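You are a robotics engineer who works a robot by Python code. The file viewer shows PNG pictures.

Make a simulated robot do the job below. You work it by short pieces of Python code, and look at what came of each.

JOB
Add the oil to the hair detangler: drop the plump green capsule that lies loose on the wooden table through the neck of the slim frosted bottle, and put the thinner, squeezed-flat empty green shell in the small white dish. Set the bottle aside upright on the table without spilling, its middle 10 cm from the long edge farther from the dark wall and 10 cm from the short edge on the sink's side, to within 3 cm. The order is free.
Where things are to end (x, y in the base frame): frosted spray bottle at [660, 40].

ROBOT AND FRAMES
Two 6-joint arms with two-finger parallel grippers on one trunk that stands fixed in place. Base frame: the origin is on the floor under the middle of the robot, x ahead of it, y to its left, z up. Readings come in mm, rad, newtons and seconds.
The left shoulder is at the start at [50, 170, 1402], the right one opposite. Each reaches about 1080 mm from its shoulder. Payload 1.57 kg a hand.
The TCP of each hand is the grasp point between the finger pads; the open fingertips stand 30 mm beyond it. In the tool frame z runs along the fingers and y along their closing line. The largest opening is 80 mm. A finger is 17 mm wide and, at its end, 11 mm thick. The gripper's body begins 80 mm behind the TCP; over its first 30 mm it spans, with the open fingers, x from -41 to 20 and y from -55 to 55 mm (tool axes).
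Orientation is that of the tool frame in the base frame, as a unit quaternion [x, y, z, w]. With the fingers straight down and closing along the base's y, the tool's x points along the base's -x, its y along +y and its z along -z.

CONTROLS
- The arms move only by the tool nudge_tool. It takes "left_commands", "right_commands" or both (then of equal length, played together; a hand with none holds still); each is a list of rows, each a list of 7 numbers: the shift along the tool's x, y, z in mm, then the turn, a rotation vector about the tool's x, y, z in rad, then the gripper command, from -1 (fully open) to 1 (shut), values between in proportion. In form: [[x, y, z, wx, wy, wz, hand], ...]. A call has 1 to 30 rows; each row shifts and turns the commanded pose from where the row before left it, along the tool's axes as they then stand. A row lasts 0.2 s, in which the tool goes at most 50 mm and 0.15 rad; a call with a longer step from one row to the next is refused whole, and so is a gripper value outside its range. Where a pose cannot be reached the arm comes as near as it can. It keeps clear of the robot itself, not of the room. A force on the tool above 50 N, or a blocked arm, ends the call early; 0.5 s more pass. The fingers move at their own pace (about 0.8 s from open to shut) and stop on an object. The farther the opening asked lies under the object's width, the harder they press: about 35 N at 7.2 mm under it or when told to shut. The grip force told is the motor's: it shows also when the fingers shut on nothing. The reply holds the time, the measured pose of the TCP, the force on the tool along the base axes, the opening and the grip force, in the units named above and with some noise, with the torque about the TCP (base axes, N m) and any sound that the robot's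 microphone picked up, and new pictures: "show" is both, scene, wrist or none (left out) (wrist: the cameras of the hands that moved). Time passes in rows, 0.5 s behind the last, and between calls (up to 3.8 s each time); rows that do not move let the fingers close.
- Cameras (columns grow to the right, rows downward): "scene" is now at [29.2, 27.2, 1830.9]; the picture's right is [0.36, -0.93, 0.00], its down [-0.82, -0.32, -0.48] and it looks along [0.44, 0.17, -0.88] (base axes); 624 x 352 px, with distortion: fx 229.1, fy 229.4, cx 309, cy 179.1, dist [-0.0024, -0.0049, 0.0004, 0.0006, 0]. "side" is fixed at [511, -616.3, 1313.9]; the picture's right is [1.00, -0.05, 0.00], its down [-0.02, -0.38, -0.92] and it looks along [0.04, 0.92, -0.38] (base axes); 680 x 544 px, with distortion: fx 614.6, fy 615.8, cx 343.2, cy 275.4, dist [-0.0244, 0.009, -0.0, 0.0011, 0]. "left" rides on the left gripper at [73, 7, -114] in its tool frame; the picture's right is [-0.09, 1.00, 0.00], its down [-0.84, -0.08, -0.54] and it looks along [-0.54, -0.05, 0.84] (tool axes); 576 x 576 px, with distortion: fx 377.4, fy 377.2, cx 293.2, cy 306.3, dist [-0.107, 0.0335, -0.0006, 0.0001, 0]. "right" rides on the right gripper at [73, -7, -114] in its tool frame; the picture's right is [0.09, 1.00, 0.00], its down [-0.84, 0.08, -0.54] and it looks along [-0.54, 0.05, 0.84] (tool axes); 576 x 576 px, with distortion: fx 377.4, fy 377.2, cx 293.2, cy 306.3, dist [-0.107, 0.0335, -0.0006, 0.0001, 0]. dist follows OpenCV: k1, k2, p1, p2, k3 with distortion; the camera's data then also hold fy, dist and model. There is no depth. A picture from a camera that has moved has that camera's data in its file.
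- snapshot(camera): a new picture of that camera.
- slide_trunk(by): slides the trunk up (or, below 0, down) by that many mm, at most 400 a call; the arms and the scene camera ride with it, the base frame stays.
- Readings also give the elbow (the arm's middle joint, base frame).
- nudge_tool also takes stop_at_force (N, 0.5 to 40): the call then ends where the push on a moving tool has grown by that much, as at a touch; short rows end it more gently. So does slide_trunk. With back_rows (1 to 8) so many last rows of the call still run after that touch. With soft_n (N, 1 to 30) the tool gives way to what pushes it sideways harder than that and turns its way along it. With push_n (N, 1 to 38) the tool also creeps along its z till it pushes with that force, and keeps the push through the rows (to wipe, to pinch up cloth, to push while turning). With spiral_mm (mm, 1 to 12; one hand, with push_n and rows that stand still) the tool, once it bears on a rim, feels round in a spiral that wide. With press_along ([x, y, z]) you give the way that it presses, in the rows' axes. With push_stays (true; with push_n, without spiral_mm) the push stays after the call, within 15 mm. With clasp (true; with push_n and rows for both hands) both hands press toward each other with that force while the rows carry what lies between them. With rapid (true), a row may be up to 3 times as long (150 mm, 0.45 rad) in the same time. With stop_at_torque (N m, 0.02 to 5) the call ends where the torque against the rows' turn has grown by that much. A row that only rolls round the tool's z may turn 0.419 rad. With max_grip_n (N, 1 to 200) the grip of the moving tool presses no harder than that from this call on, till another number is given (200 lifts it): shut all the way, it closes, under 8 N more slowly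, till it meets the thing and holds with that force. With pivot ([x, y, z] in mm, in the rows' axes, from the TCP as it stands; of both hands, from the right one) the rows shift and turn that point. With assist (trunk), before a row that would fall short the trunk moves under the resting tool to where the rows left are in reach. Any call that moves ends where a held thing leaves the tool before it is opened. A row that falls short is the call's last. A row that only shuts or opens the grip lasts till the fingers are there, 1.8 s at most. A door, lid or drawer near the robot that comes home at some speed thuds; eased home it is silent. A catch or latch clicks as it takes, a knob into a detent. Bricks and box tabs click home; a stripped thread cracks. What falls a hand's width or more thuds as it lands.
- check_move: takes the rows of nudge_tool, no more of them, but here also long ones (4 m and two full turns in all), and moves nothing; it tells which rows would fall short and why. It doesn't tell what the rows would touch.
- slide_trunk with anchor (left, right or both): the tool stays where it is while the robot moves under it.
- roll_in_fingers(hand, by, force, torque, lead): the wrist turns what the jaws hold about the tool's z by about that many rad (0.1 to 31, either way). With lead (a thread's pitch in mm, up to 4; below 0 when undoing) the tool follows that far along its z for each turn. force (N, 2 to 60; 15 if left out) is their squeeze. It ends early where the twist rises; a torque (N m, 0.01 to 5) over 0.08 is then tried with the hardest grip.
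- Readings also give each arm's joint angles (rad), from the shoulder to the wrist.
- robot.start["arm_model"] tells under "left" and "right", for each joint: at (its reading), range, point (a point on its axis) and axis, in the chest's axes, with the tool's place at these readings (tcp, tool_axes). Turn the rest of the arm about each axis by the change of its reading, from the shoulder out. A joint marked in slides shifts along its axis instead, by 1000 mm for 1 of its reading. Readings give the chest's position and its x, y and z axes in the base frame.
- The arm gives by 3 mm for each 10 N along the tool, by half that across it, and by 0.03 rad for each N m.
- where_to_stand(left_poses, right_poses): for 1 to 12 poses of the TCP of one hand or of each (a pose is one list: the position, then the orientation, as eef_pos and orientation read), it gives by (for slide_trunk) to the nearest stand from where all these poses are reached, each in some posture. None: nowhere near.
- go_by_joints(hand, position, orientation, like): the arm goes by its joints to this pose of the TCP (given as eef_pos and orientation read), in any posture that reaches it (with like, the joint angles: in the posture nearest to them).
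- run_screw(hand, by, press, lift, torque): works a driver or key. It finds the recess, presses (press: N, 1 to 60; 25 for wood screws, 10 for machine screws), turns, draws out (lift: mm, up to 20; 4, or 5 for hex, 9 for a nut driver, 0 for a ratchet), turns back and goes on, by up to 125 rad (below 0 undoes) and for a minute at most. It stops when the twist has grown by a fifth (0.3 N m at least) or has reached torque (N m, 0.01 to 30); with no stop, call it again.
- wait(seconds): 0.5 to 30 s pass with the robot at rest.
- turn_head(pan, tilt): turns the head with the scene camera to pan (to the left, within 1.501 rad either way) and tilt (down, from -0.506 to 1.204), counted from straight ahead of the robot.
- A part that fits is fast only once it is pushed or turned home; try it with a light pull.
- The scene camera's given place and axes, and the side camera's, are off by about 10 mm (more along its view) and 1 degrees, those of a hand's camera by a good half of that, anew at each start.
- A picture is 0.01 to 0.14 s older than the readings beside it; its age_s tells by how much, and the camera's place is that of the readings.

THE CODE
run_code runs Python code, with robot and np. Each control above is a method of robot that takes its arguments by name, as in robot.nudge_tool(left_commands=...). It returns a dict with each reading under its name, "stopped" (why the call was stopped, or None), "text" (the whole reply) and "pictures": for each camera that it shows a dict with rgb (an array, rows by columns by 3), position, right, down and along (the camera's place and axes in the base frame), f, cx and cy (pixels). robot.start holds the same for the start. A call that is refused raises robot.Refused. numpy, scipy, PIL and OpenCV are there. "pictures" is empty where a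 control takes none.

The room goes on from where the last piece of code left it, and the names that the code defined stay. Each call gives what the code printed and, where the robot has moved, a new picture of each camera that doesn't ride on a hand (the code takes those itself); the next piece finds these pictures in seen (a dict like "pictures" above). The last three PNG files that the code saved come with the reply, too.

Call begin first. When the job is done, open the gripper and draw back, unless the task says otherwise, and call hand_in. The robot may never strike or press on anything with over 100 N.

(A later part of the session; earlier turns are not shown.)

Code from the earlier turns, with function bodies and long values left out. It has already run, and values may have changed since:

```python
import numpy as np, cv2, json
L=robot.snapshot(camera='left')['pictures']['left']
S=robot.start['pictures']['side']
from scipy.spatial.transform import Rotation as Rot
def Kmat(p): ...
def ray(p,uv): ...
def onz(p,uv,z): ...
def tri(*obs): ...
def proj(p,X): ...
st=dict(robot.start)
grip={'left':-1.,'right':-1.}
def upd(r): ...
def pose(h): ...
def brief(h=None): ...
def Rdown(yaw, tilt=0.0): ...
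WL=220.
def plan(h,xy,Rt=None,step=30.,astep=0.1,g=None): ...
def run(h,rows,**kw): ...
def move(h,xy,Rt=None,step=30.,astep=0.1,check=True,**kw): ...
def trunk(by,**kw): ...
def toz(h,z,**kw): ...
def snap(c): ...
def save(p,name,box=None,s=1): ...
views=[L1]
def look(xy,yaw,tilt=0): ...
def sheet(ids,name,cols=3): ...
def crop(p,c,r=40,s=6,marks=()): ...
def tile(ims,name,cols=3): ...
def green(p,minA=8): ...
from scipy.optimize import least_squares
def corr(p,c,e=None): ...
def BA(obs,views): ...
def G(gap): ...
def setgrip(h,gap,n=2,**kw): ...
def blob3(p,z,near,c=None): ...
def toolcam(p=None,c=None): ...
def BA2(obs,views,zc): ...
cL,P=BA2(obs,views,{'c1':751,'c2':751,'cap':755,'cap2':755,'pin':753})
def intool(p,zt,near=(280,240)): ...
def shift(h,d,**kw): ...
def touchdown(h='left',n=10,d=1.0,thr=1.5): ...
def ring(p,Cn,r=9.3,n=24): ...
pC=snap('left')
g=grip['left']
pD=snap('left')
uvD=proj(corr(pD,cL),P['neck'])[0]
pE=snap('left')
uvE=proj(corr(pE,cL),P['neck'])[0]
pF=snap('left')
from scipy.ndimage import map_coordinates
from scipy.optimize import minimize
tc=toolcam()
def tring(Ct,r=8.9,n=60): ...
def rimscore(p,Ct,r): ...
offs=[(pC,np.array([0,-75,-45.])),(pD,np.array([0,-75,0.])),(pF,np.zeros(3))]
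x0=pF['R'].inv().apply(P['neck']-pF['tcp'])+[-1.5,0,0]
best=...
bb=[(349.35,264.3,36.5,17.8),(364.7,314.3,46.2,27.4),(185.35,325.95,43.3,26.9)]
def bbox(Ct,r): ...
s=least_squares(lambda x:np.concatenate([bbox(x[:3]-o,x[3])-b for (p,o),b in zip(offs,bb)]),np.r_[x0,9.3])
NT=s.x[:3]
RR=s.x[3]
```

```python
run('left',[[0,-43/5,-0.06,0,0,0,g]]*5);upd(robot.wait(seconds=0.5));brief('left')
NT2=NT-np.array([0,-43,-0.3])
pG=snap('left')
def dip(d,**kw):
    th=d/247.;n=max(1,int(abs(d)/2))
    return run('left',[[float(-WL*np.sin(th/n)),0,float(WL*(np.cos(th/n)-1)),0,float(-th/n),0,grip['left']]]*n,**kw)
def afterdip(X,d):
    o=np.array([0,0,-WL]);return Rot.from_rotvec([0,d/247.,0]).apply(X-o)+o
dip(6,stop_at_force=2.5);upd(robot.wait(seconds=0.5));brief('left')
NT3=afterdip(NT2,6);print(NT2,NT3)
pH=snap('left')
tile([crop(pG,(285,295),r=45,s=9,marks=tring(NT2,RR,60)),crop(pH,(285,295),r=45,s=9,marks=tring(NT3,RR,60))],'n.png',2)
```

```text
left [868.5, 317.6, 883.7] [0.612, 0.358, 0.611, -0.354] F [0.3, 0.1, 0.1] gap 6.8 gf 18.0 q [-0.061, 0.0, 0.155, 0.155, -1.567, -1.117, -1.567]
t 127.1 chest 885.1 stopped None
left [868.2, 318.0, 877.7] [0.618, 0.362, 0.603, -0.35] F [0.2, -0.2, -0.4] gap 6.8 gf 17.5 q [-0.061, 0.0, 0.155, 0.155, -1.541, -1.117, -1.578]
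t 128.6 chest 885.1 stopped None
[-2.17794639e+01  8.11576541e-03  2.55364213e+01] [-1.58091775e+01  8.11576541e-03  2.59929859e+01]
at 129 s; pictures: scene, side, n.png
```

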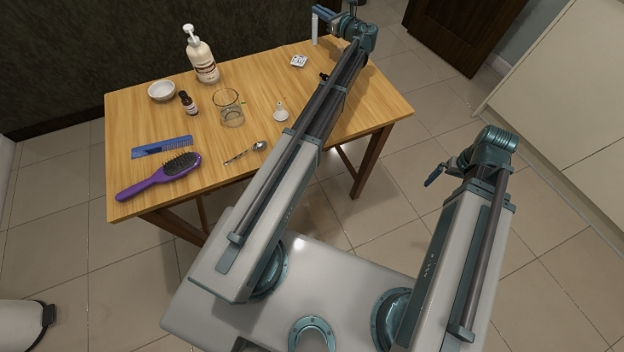

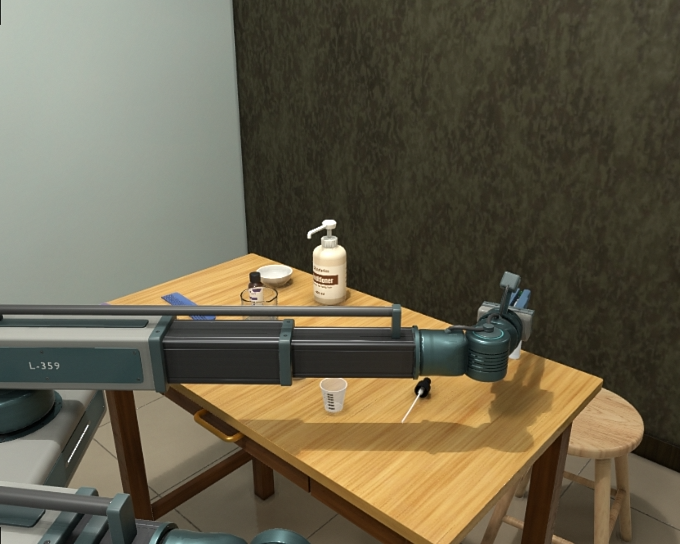

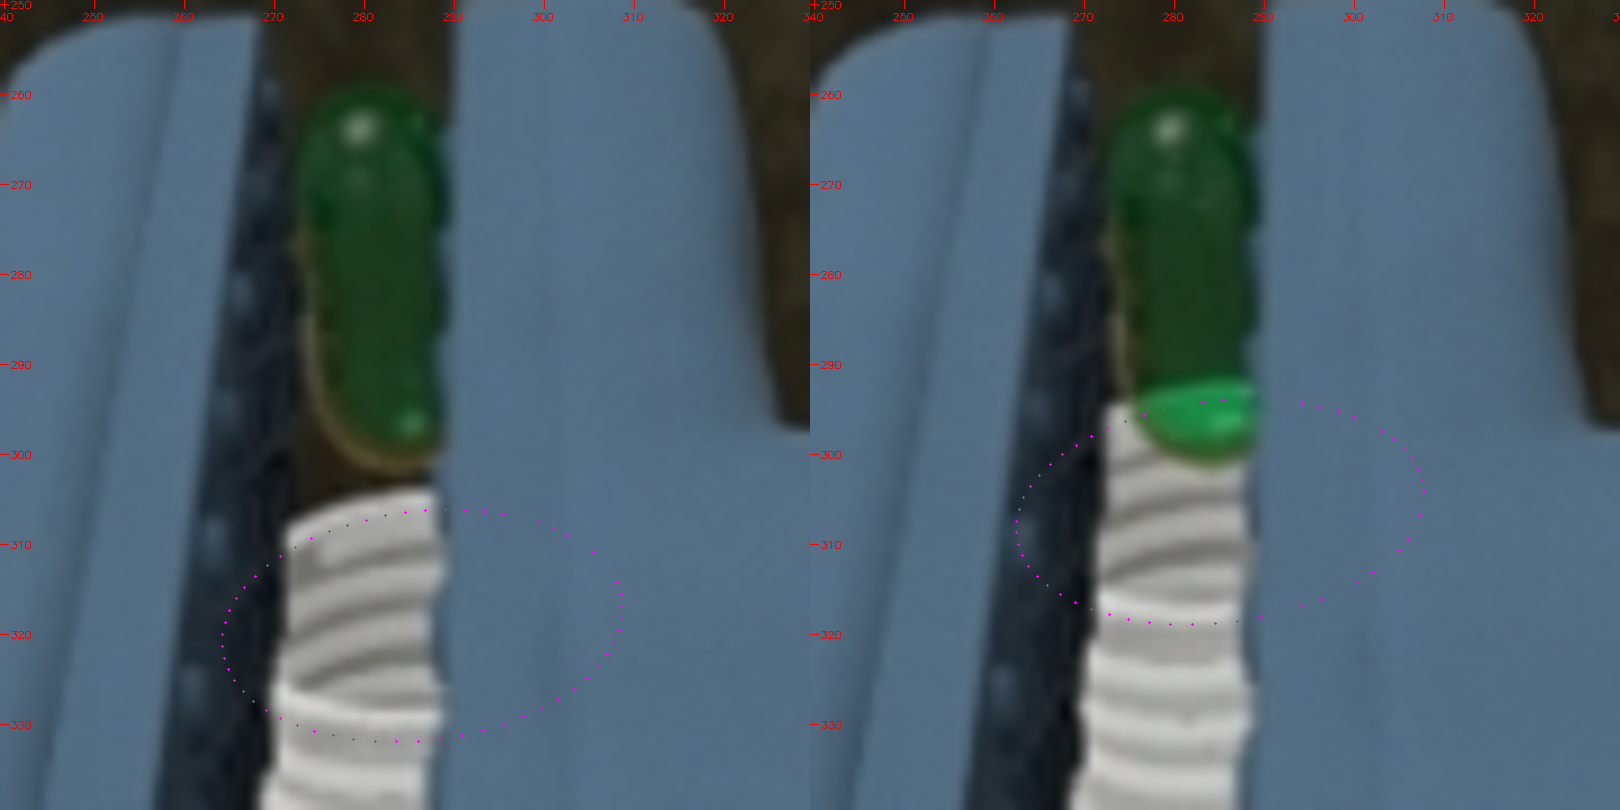

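```python
dip(4.2,stop_at_force=2.5);upd(robot.wait(seconds=0.8));brief('left')
NT4=afterdip(NT3,4.2);print(NT4)
pI=snap('left')
tile([crop(pI,(285,295),r=45,s=9,marks=tring(NT4,RR,60))],'n.png',1)
```

```text
left [868.7, 318.5, 874.8] [0.623, 0.364, 0.6, -0.347] F [-0.5, 1.0, -0.5] gap 6.8 gf 18.2 q [-0.061, 0.0, 0.155, 0.155, -1.524, -1.117, -1.585]
t 130.1 chest 885.1 stopped None
[-1.16242169e+01  8.11576541e-03  2.62262309e+01]
at 130 s; pictures: scene, side, n.png
```

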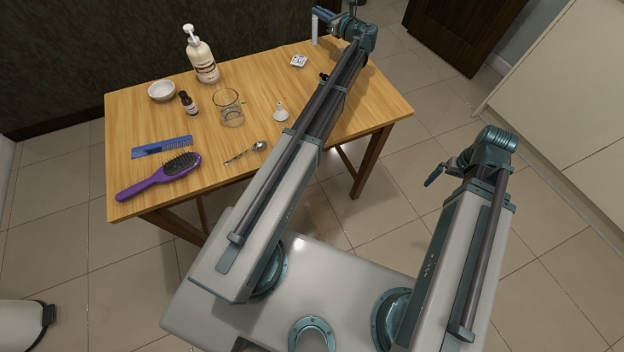

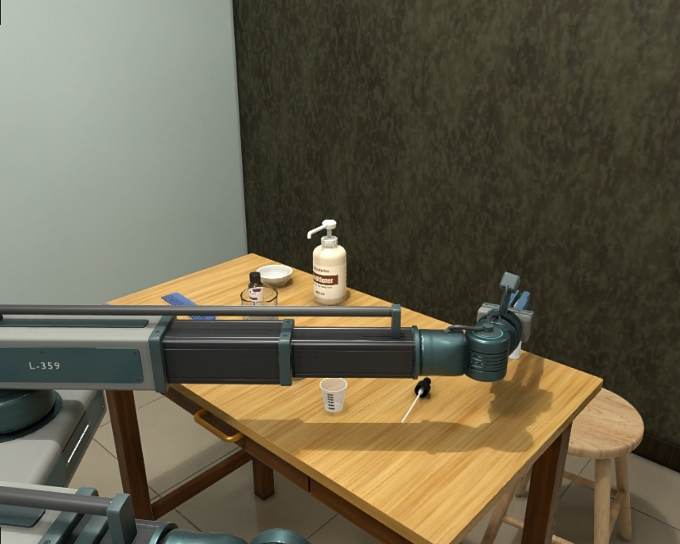

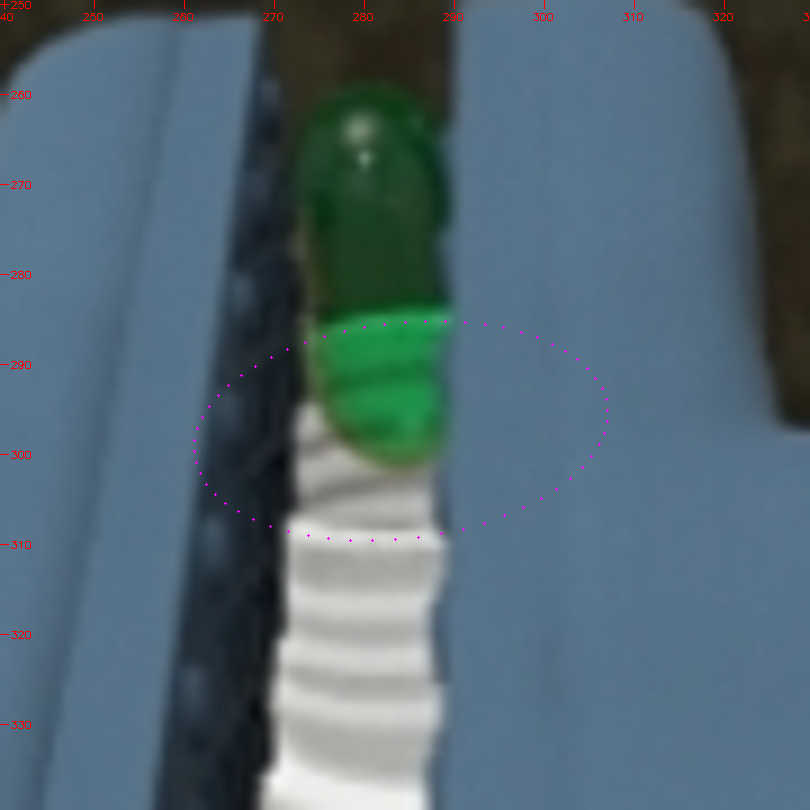

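```python
r=setgrip('left',12,n=5);brief('left');print([l for l in r['text'].split('\n') if 'sound' in l or 'heard' in l])
pJ=snap('left')
r=setgrip('left',30,n=4);brief('left')
pK=snap('left')
tile([crop(pJ,(285,320),r=100,s=4),crop(pK,(285,320),r=100,s=4)],'n.png',2)
```

```text
left [868.4, 316.2, 875.1] [0.623, 0.365, 0.598, -0.347] F [0.5, 0.1, -0.1] gap 11.5 gf 0.0 q [-0.061, 0.0, 0.155, 0.155, -1.525, -1.117, -1.587]
t 131.5 chest 885.1 stopped None
[]
left [868.9, 316.5, 874.9] [0.623, 0.365, 0.598, -0.348] F [-0.6, -0.1, -0.2] gap 30.0 gf 0.1 q [-0.061, 0.0, 0.155, 0.155, -1.524, -1.117, -1.587]
t 132.9 chest 885.1 stopped None
at 133 s; pictures: scene, side, n.png
```

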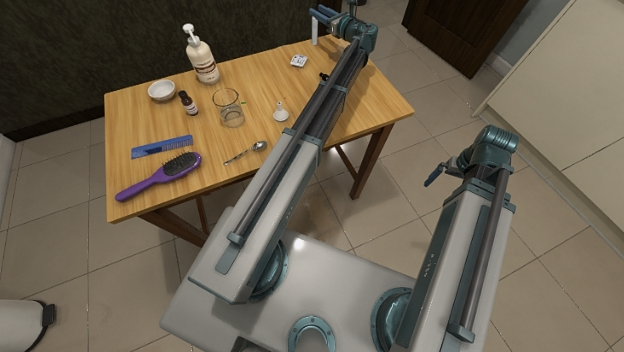

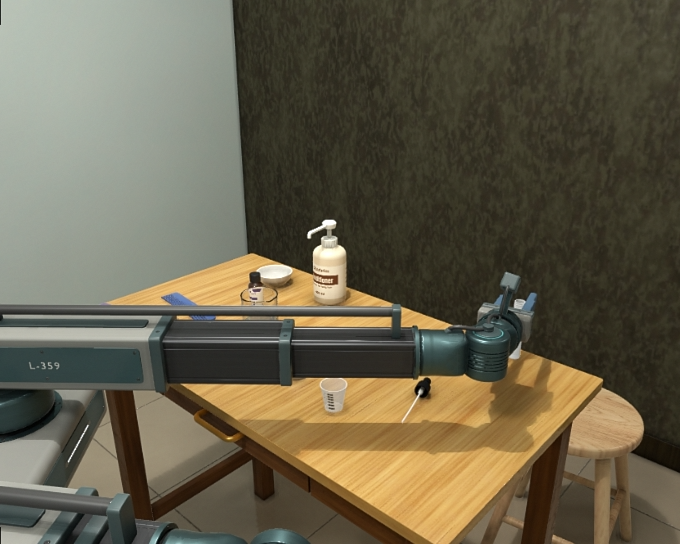

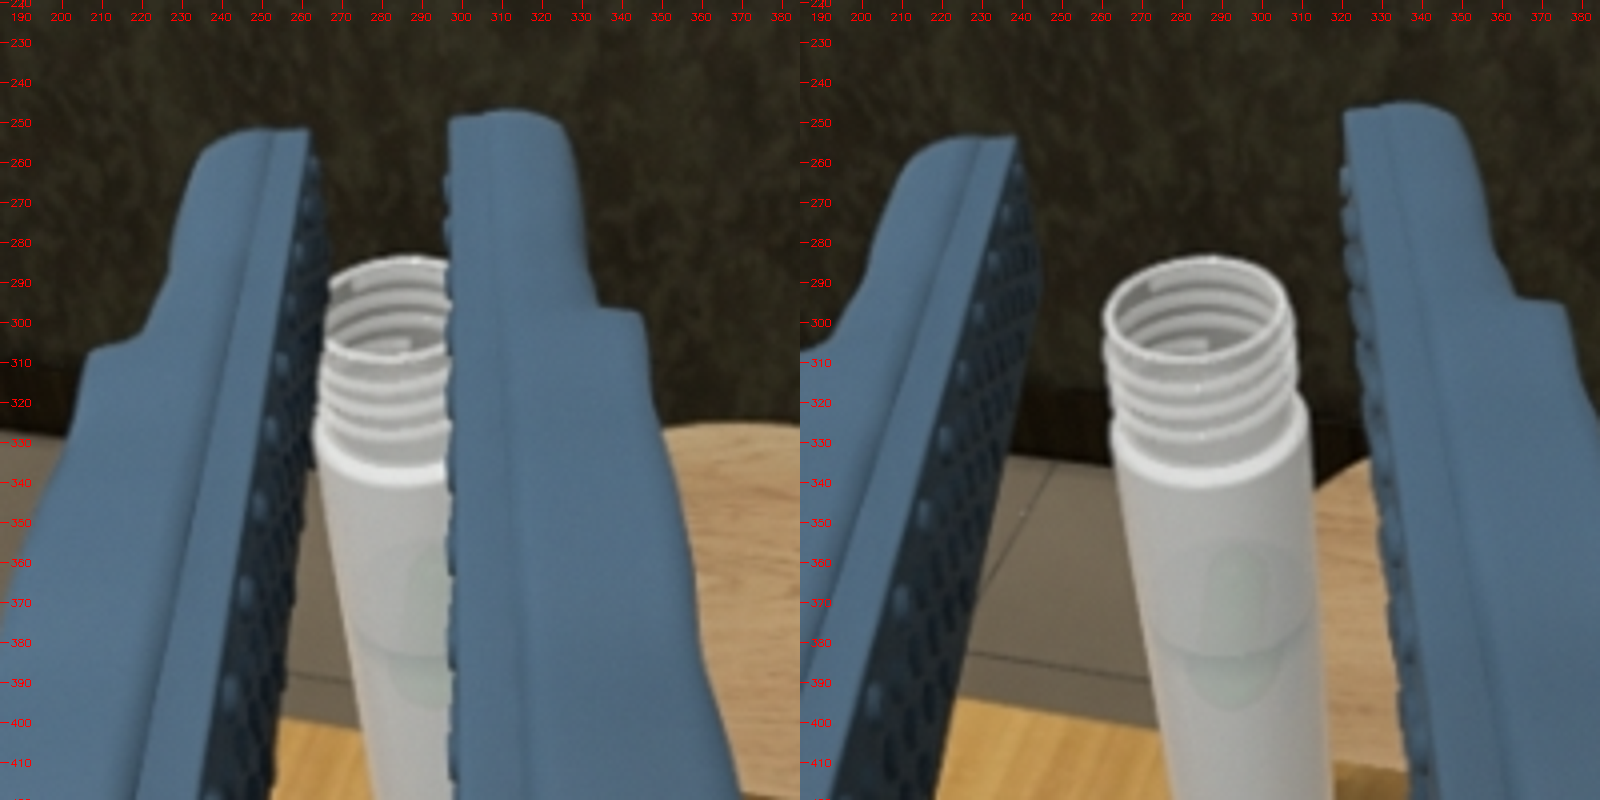

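```python
dip(-10.2)
trunk(265);brief('left')
pw=pose('left');w=pw[0]-WL*pw[1].apply([0,0,1])
move('left',w[:2],Rdown(-120),step=25)
setgrip('left',46)
move('left',(871,276),Rdown(-90),step=20);upd(robot.wait(seconds=0.5));brief('left')
p=snap('left');views.append(p);uv=proj(corr(p,cL),P['neck'])[0]
tile([crop(p,uv,r=45,s=9,marks=ring(corr(p,cL),P['neck']))],'n.png',1);save(p,'l.png')
```

```text
left [868.5, 318.0, 1148.0] [0.611, 0.358, 0.61, -0.355] F [1.0, 0.1, -0.2] gap 30.0 gf 0.0 q [-0.061, 0.0, 0.155, 0.155, -1.567, -1.117, -1.567]
t 137.9 chest 1150.5 stopped None
left [872.1, 276.7, 929.6] [0.709, 0.705, -0.003, -0.001] F [-0.5, 0.0, -0.6] gap 45.7 gf 0.0 q [0.131, 0.0, 0.213, 0.213, 0.002, -1.574, -1.707]
t 146.0 chest 1150.5 stopped None
at 146 s; pictures: scene, side, n.png, l.png
```

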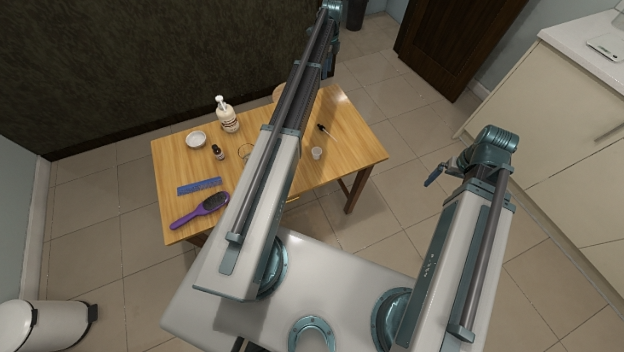

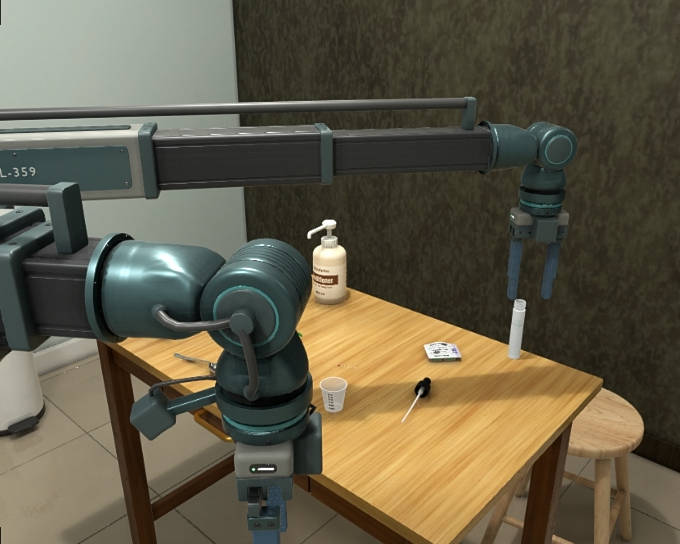

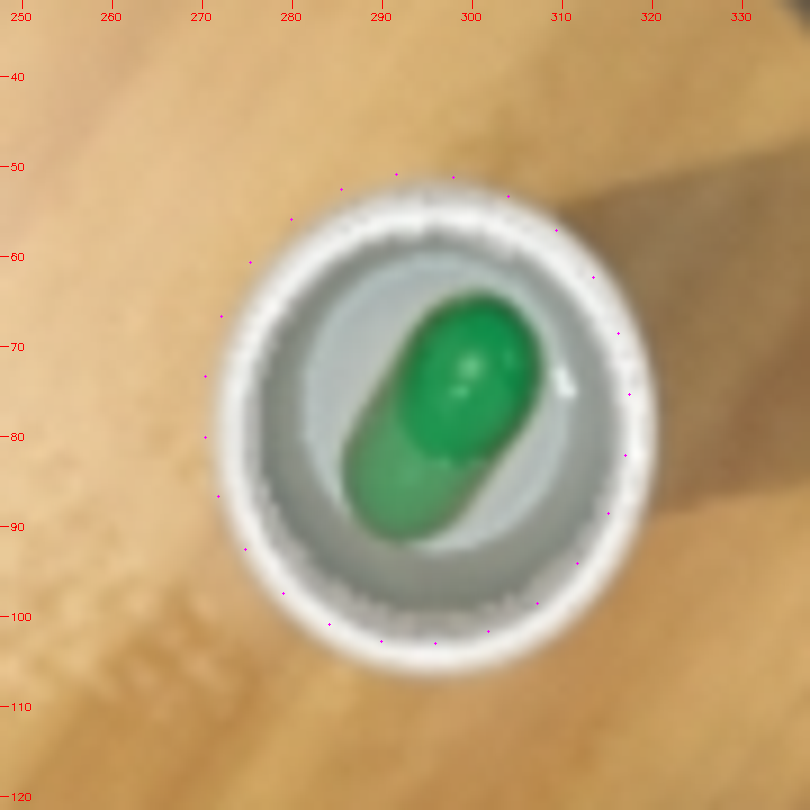

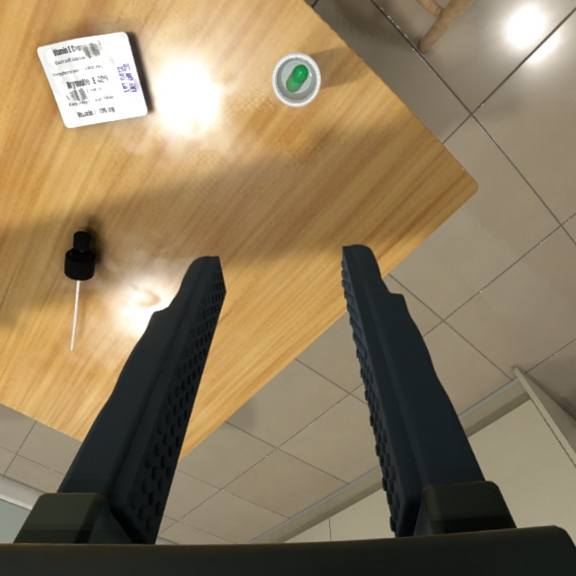

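```python
move('left',(883,341.3),Rdown(-90),step=15);upd(robot.wait(seconds=0.5));brief('left')
trunk(-30);upd(robot.wait(seconds=0.5));brief('left')
p=snap('left');uv=proj(corr(p,cL),P['neck'])[0]
def tringz(Ct,r=9.3,n=40):
    a=np.linspace(0,2*np.pi,n,endpoint=False);return proj(tc,np.array(Ct)+r*np.c_[np.cos(a),np.sin(a),0*a])
zt=st['chest position'][2]-220.7-863
tile([crop(p,uv,r=60,s=7,marks=tringz([0,0,zt]))],'n.png',1);print(zt)
```

```text
left [882.1, 341.2, 929.6] [0.706, 0.708, 0.001, 0.0] F [-0.5, 1.1, 0.2] gap 45.7 gf 0.1 q [0.202, 0.0, 0.223, 0.223, 0.0, -1.569, -1.77]
t 148.1 chest 1150.5 stopped None
left [881.9, 341.2, 898.7] [0.706, 0.708, 0.001, 0.0] F [-0.5, 0.8, -0.2] gap 45.7 gf 0.1 q [0.204, 0.0, 0.223, 0.223, 0.0, -1.569, -1.772]
t 149.4 chest 1119.2 stopped None
35.5
at 149 s; pictures: scene, side, n.png
```

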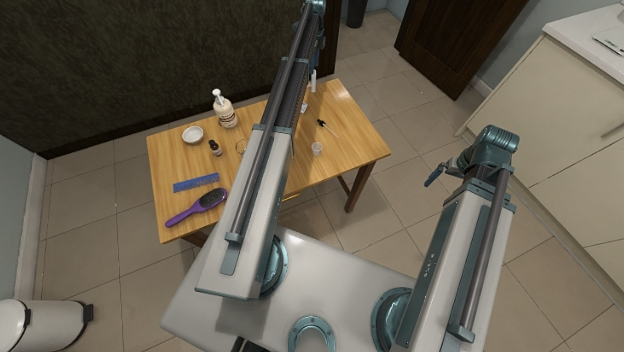

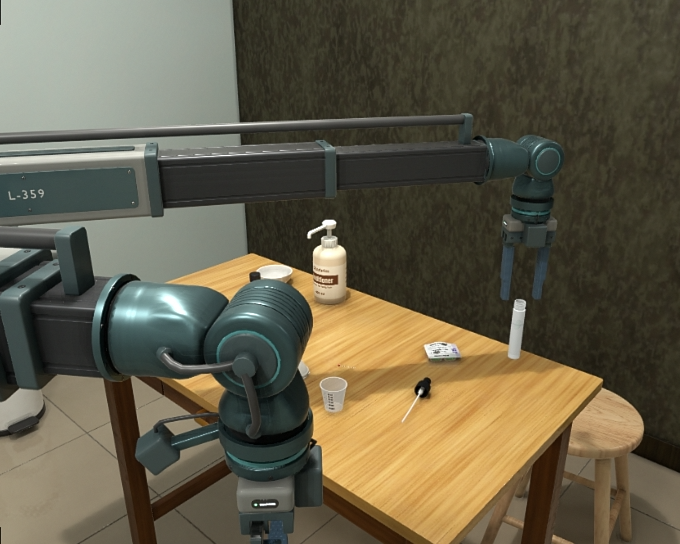

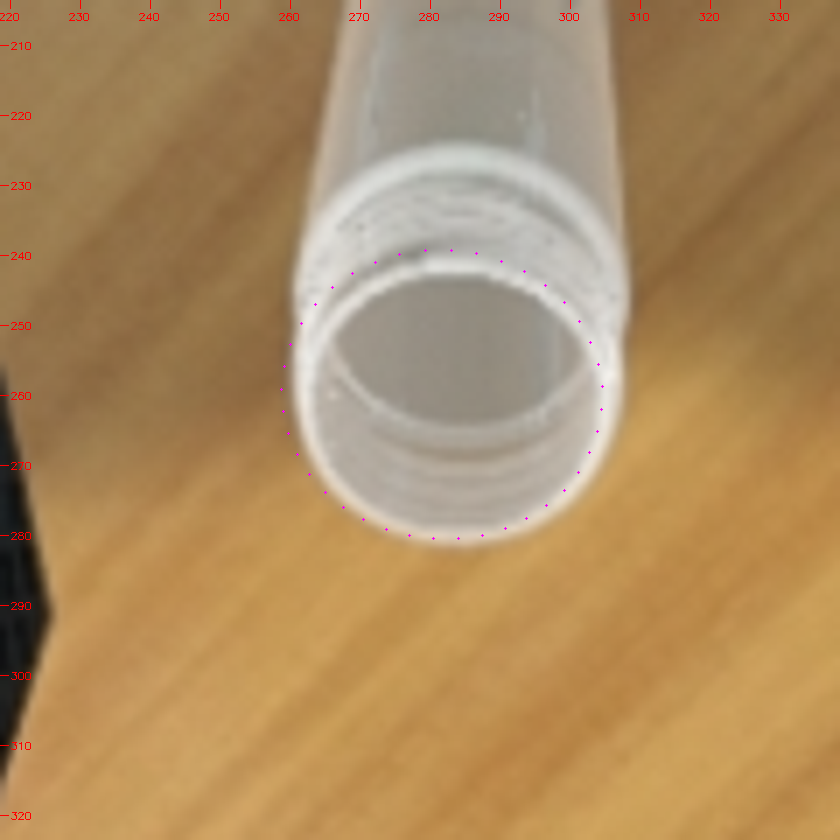

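```python
shift('left',(-0.4,0.8,0))
trunk(-62,stop_at_force=4);upd(robot.wait(seconds=0.5));brief('left')
p1=snap('left')
setgrip('left',28,n=3,max_grip_n=10)
setgrip('left',0,n=6,max_grip_n=10);upd(robot.wait(seconds=0.7));brief('left')
p2=snap('left');zgrasp=st['chest position'][2]
tile([crop(p1,(290,320),r=150,s=2),crop(p2,(290,320),r=150,s=2)],'n.png',2)
```

```text
left [884.1, 340.2, 837.0] [0.706, 0.708, 0.001, 0.0] F [0.5, -0.5, 0.5] gap 45.7 gf 0.1 q [0.202, 0.0, 0.223, 0.223, 0.0, -1.569, -1.77]
t 154.9 chest 1058.9 stopped None
left [882.6, 340.2, 836.2] [0.706, 0.709, 0.0, -0.001] F [-0.6, 0.2, 0.4] gap 20.9 gf 7.0 q [0.201, 0.0, 0.223, 0.223, -0.002, -1.569, -1.77]
t 159.7 chest 1058.8 stopped None
at 160 s; pictures: scene, side, n.png
```

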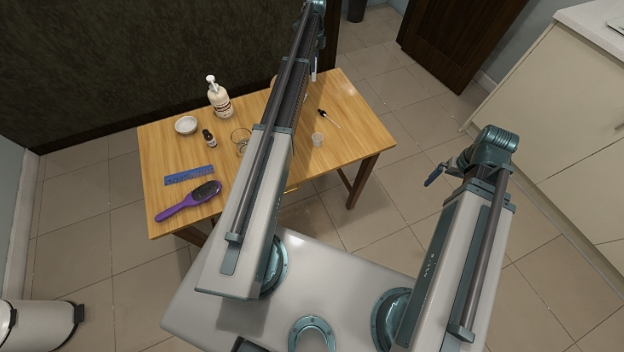

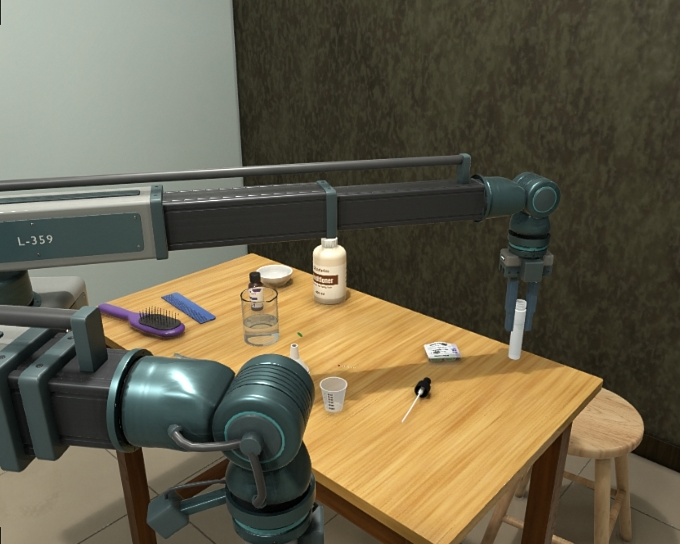

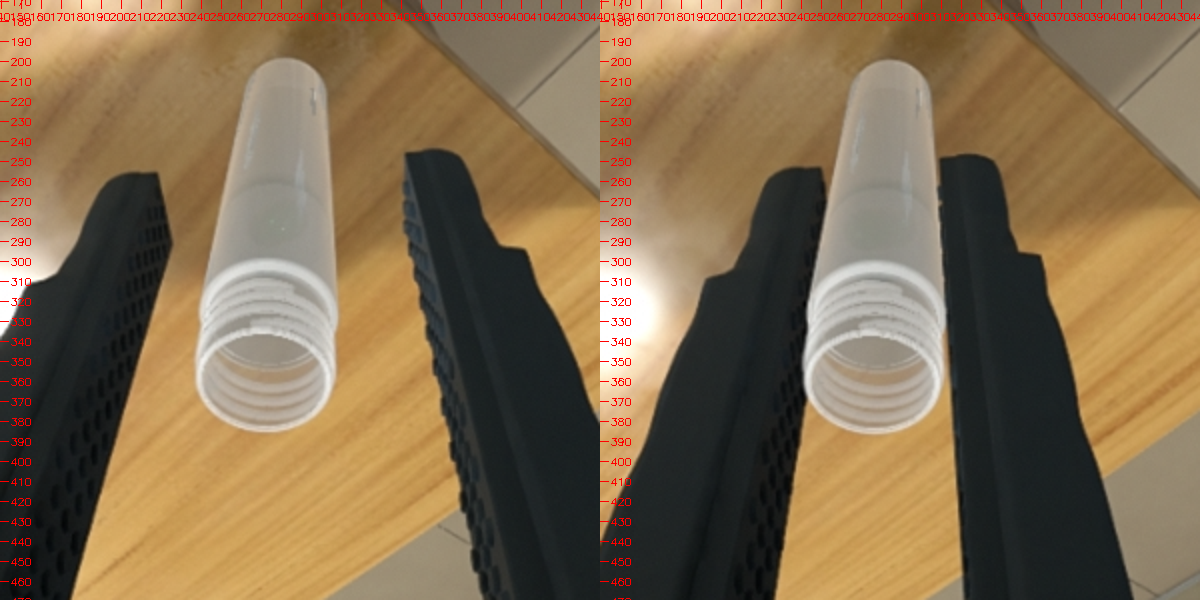

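```python
trunk(15);upd(robot.wait(seconds=0.5));brief('left')
p3=snap('left')
ok=st['left_finger_gap']>18
if ok:
    trunk(38)
    move('left',(661.5,44),step=13);upd(robot.wait(seconds=0.8));brief('left')
p4=snap('left')
tile([crop(p3,(290,320),r=150,s=2),crop(p4,(290,320),r=150,s=2)],'n.png',2);save(p4,'l.png')
```

```text
left [883.1, 342.0, 851.7] [0.706, 0.709, 0.001, -0.001] F [0.5, -0.5, -1.5] gap 20.9 gf 7.4 q [0.202, 0.0, 0.223, 0.223, -0.002, -1.569, -1.77]
t 161.0 chest 1073.2 stopped None
left [660.9, 43.9, 889.5] [0.706, 0.709, 0.001, -0.001] F [0.5, 0.4, -1.0] gap 20.9 gf 7.5 q [-0.206, 0.0, 0.112, 0.112, -0.003, -1.571, -1.361]
t 169.1 chest 1112.5 stopped None
at 169 s; pictures: scene, side, n.png, l.png
```

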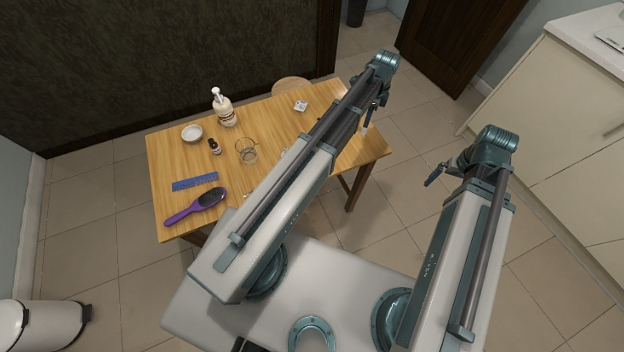

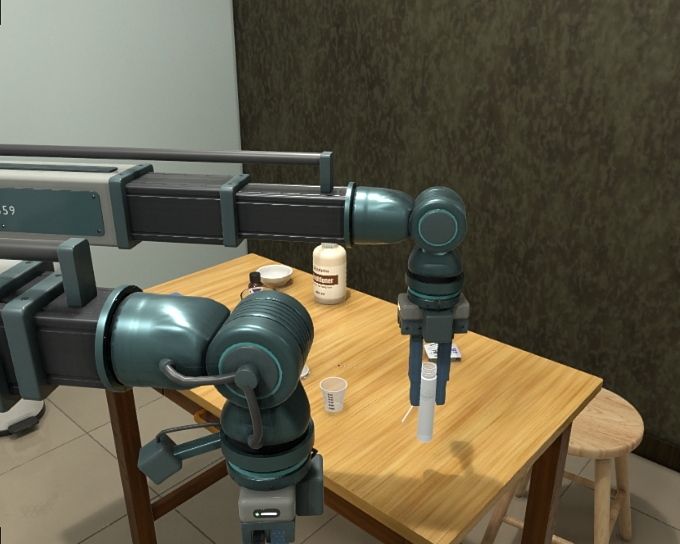

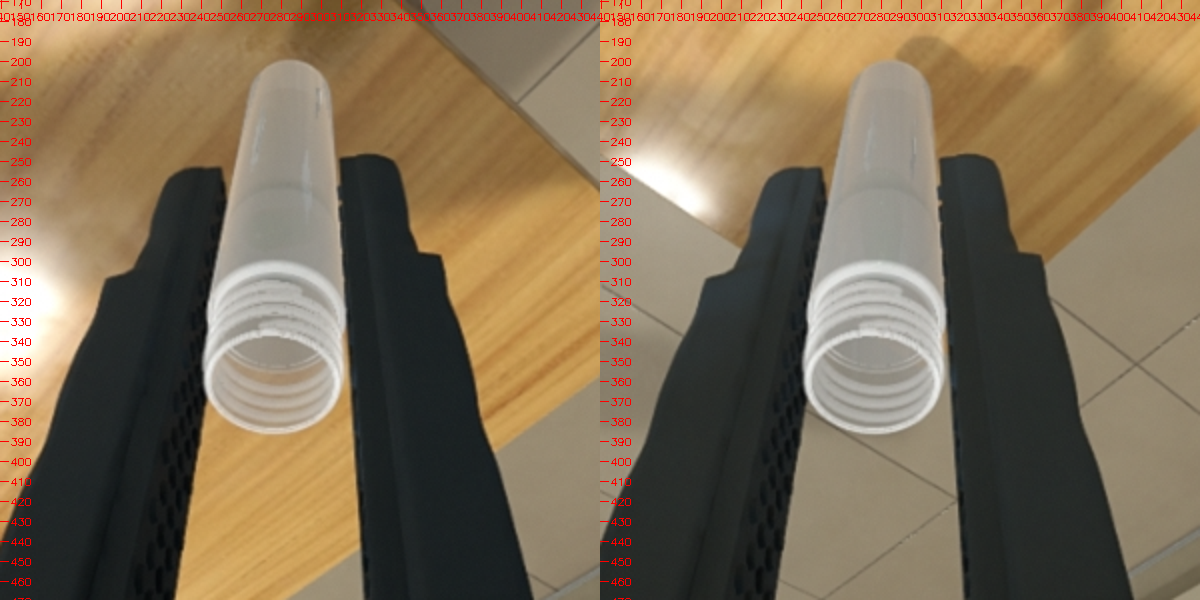

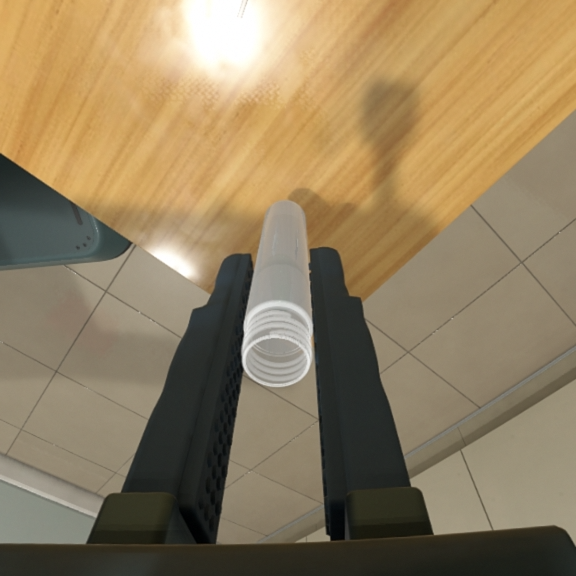

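```python
trunk(zgrasp+7-st['chest position'][2]);upd(robot.wait(seconds=0.8));brief('left')
print(touchdown(n=12,d=1.0,thr=1.0))
r=upd(robot.wait(seconds=1.5));brief('left')
p5=snap('left');tile([crop(p4,(290,320),r=150,s=2),crop(p5,(290,320),r=150,s=2)],'n.png',2)
```

```text
left [660.7, 43.9, 843.8] [0.706, 0.709, 0.001, -0.001] F [-1.1, -0.7, 0.6] gap 20.9 gf 7.6 q [-0.206, 0.0, 0.112, 0.112, -0.003, -1.571, -1.361]
t 171.1 chest 1065.3 stopped None
[660.6, 43.3, 841.7] [-0.1, -0.2, 0.3] 1062.8 None
[660.8, 41.1, 842.7] [-0.1, -0.3, -1.1] 1062.8 None
[661.6, 43.8, 841.2] [-0.1, 0.4, -0.2] 1061.4 None
[662.0, 42.9, 839.7] [-0.2, -0.4, -0.3] 1060.7 None
[661.6, 43.3, 839.7] [0.0, 0.3, -0.6] 1060.7 None
[662.3, 44.1, 837.3] [0.2, 0.0, -0.4] 1057.8 None
[661.6, 42.8, 836.0] [1.4, -0.3, 6.6] 1056.6 the force on the tool changed by as much as was asked; the commanded pose is now the measured one
True
left [661.6, 42.8, 836.0] [0.706, 0.709, 0.001, -0.001] F [0.2, 0.7, 7.8] gap 20.9 gf 7.7 q [-0.206, 0.0, 0.112, 0.112, -0.003, -1.569, -1.361]
t 181.7 chest 1056.6 stopped None
at 182 s; pictures: scene, side, n.png
```

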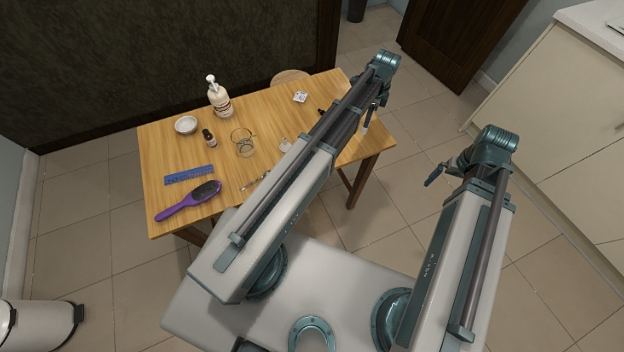

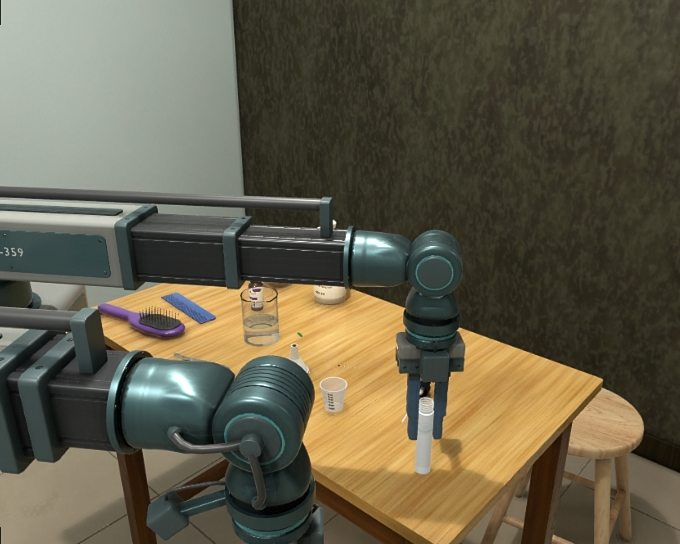

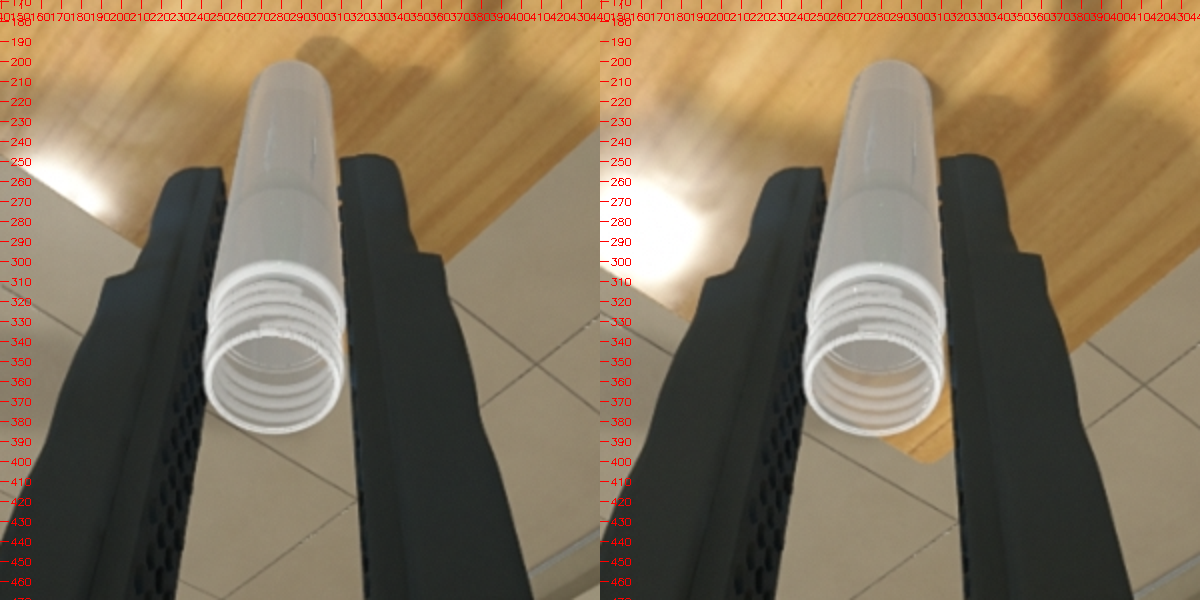

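```python
setgrip('left',25,n=5);brief('left')
setgrip('left',50,n=4);brief('left')
p6=snap('left')
trunk(110);upd(robot.wait(seconds=0.5));brief('left')
p7=snap('left')
tile([crop(p6,(290,320),r=150,s=2),crop(p7,(290,220),r=150,s=2)],'n.png',2)
```

```text
left [662.1, 42.9, 835.7] [0.706, 0.709, 0.001, -0.001] F [-0.2, -0.8, 0.2] gap 24.9 gf 0.2 q [-0.206, 0.0, 0.112, 0.112, -0.003, -1.571, -1.361]
t 183.8 chest 1056.6 stopped None
left [662.1, 42.3, 835.7] [0.706, 0.708, 0.001, -0.002] F [-0.3, -0.4, -0.6] gap 49.9 gf 0.2 q [-0.208, 0.0, 0.112, 0.112, -0.003, -1.573, -1.361]
t 185.2 chest 1056.6 stopped None
left [661.8, 41.4, 946.1] [0.706, 0.708, 0.001, -0.002] F [-0.3, 0.0, 0.7] gap 49.9 gf 0.0 q [-0.206, 0.0, 0.112, 0.112, -0.003, -1.573, -1.361]
t 187.5 chest 1168.2 stopped None
at 187 s; pictures: scene, side, n.png
```

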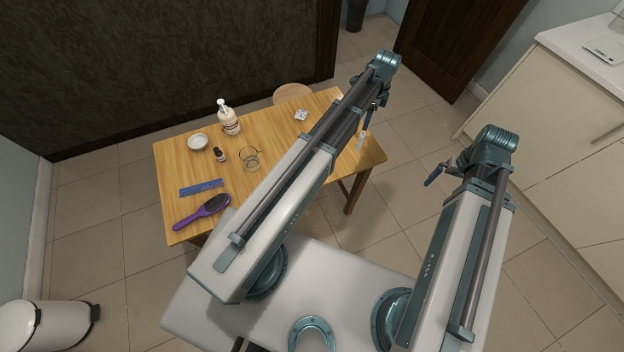

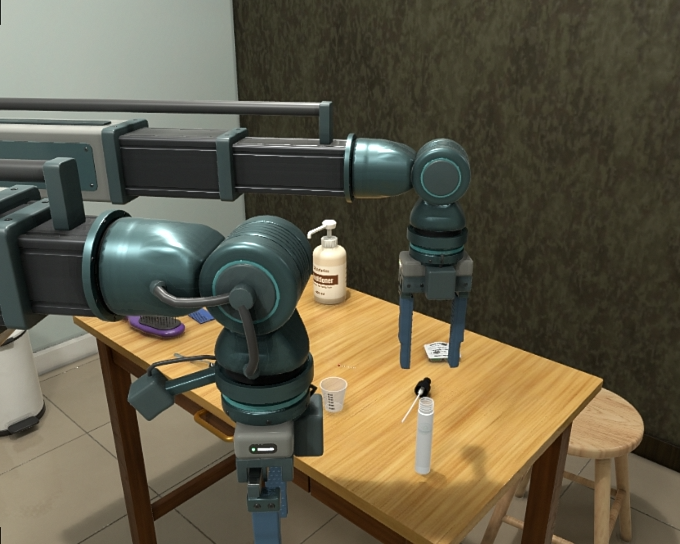

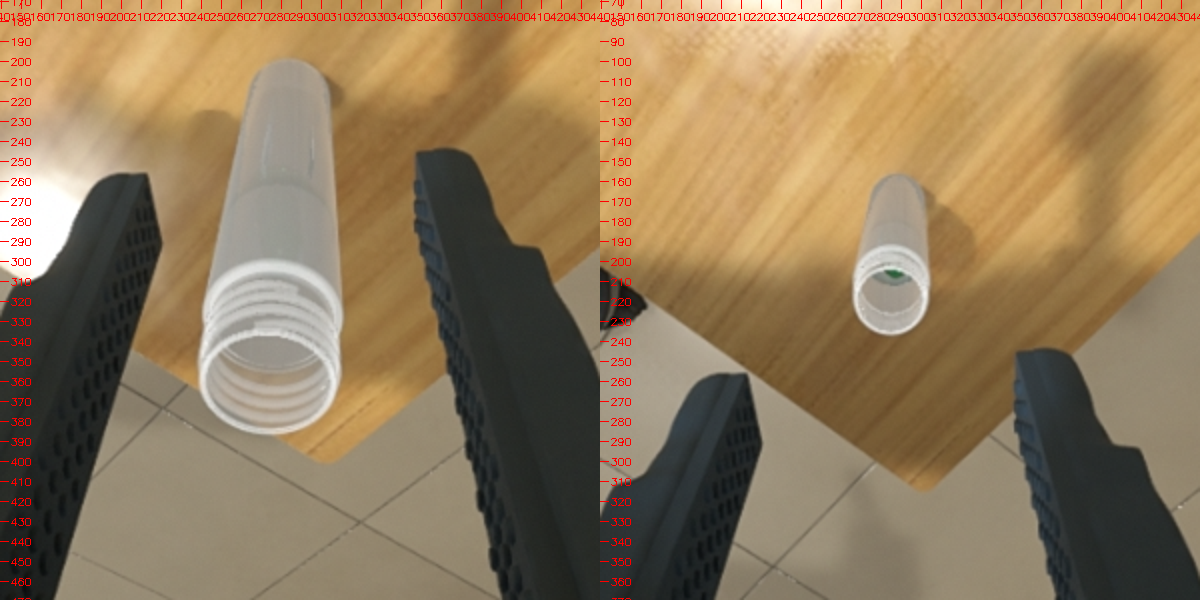

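```python
Lc=corr(L,cL);V2=corr(views[2],cL)
print('beaker rim',tri((Lc,(269,148)),(V2,(353,448))),'edge',onz(Lc,(238,148),835).round(),onz(Lc,(300,148),835).round())
print('dish rim',tri((Lc,(488,132)),(V2,(225,497))),onz(Lc,(455,135),775).round(),onz(Lc,(521,128),775).round())
print('oil cap',tri((Lc,(392,118)),(V2,(293,500))))
print('conditioner base',onz(Lc,(408,228),751).round(),onz(S,(329.5,297),751).round(),'pump',tri((Lc,(443,280)),(S,(329,224))))
o,d=ray(S,(309,236));print('spout',(o+d*(630-o[1])/d[1]).round())
setgrip('left',20)
move('left',(530,400),Rdown(-61.5),step=25);upd(robot.wait(seconds=0.5))
p=snap('left');views.append(p);print(blob3(p,752.5,P['shell']));save(p,'l.png',s=1.5);brief('left')
```

```text
beaker rim (array([413.3, 439.5, 840.6]), [1.8, 1.8]) edge [410. 403. 835.] [416. 473. 835.]
dish rim (array([424.2, 716.5, 771.8]), [0.7, 0.7]) [424. 671. 775.] [420. 757. 775.]
oil cap (array([393.5, 577.7, 828.6]), [0.8, 0.8])
conditioner base [557. 625. 751.] [539. 626. 751.] pump (array([543. , 616.4, 926.1]), [5.1, 5.1])
spout [496. 630. 893.]
(array([489. , 445.3, 752.5]), 119.0, np.float64(16.8), np.float64(4.8), array([258.5,  86.9]))
left [529.0, 400.2, 947.2] [0.513, 0.858, -0.003, 0.001] F [0.6, 0.4, -0.6] gap 20.1 gf 0.2 q [0.45, 0.0, 0.066, 0.066, 0.005, -1.573, -1.527]
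t 194.1 chest 1168.3 stopped None
at 194 s; pictures: scene, side, l.png
```

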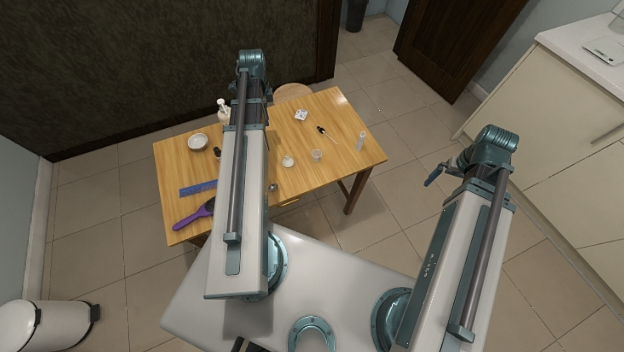

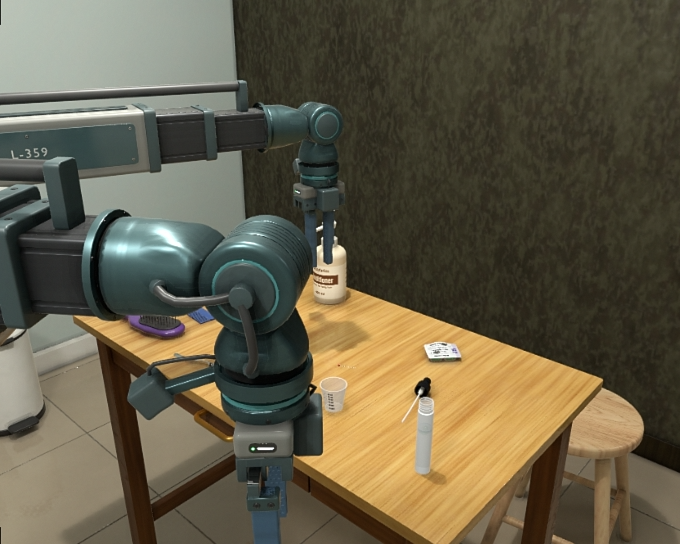

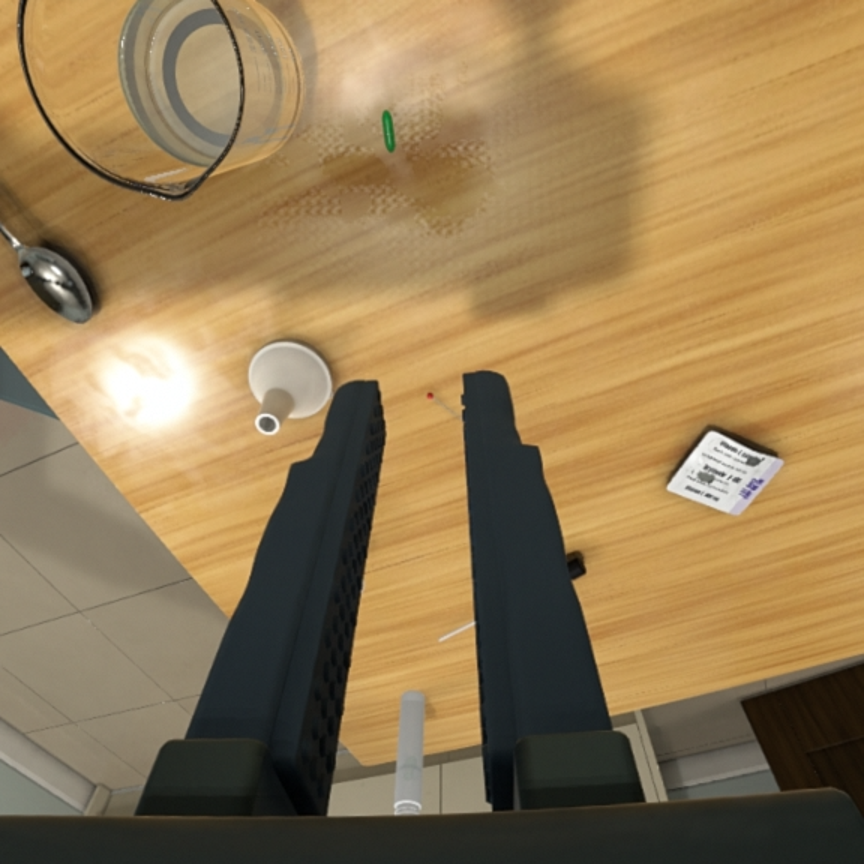

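```python
setgrip('left',15,n=3)
move('left',(489,446),Rdown(-61),step=15)
trunk(1095-st['chest position'][2]);upd(robot.wait(seconds=0.5))
p=snap('left');views.append(p);print(blob3(p,753,P['shell']),intool(p,st['chest position'][2]-220.7-753));brief('left')
save(p,'l.png',s=1.5)
```

```text
(array([486.3, 444.4, 753. ]), 119.5, np.float64(17.5), np.float64(4.7), array([283.1, 201.7])) (array([ -2. ,  -1.7, 120.2]), -0.2, np.float64(17.4), np.float64(4.7), array([283.1, 201.7]))
left [489.2, 447.1, 872.7] [0.505, 0.863, -0.002, -0.002] F [0.1, 1.0, 0.6] gap 20.3 gf 0.0 q [0.562, 0.0, 0.059, 0.059, -0.003, -1.573, -1.621]
t 200.0 chest 1093.9 stopped None
at 200 s; pictures: scene, side, l.png
```

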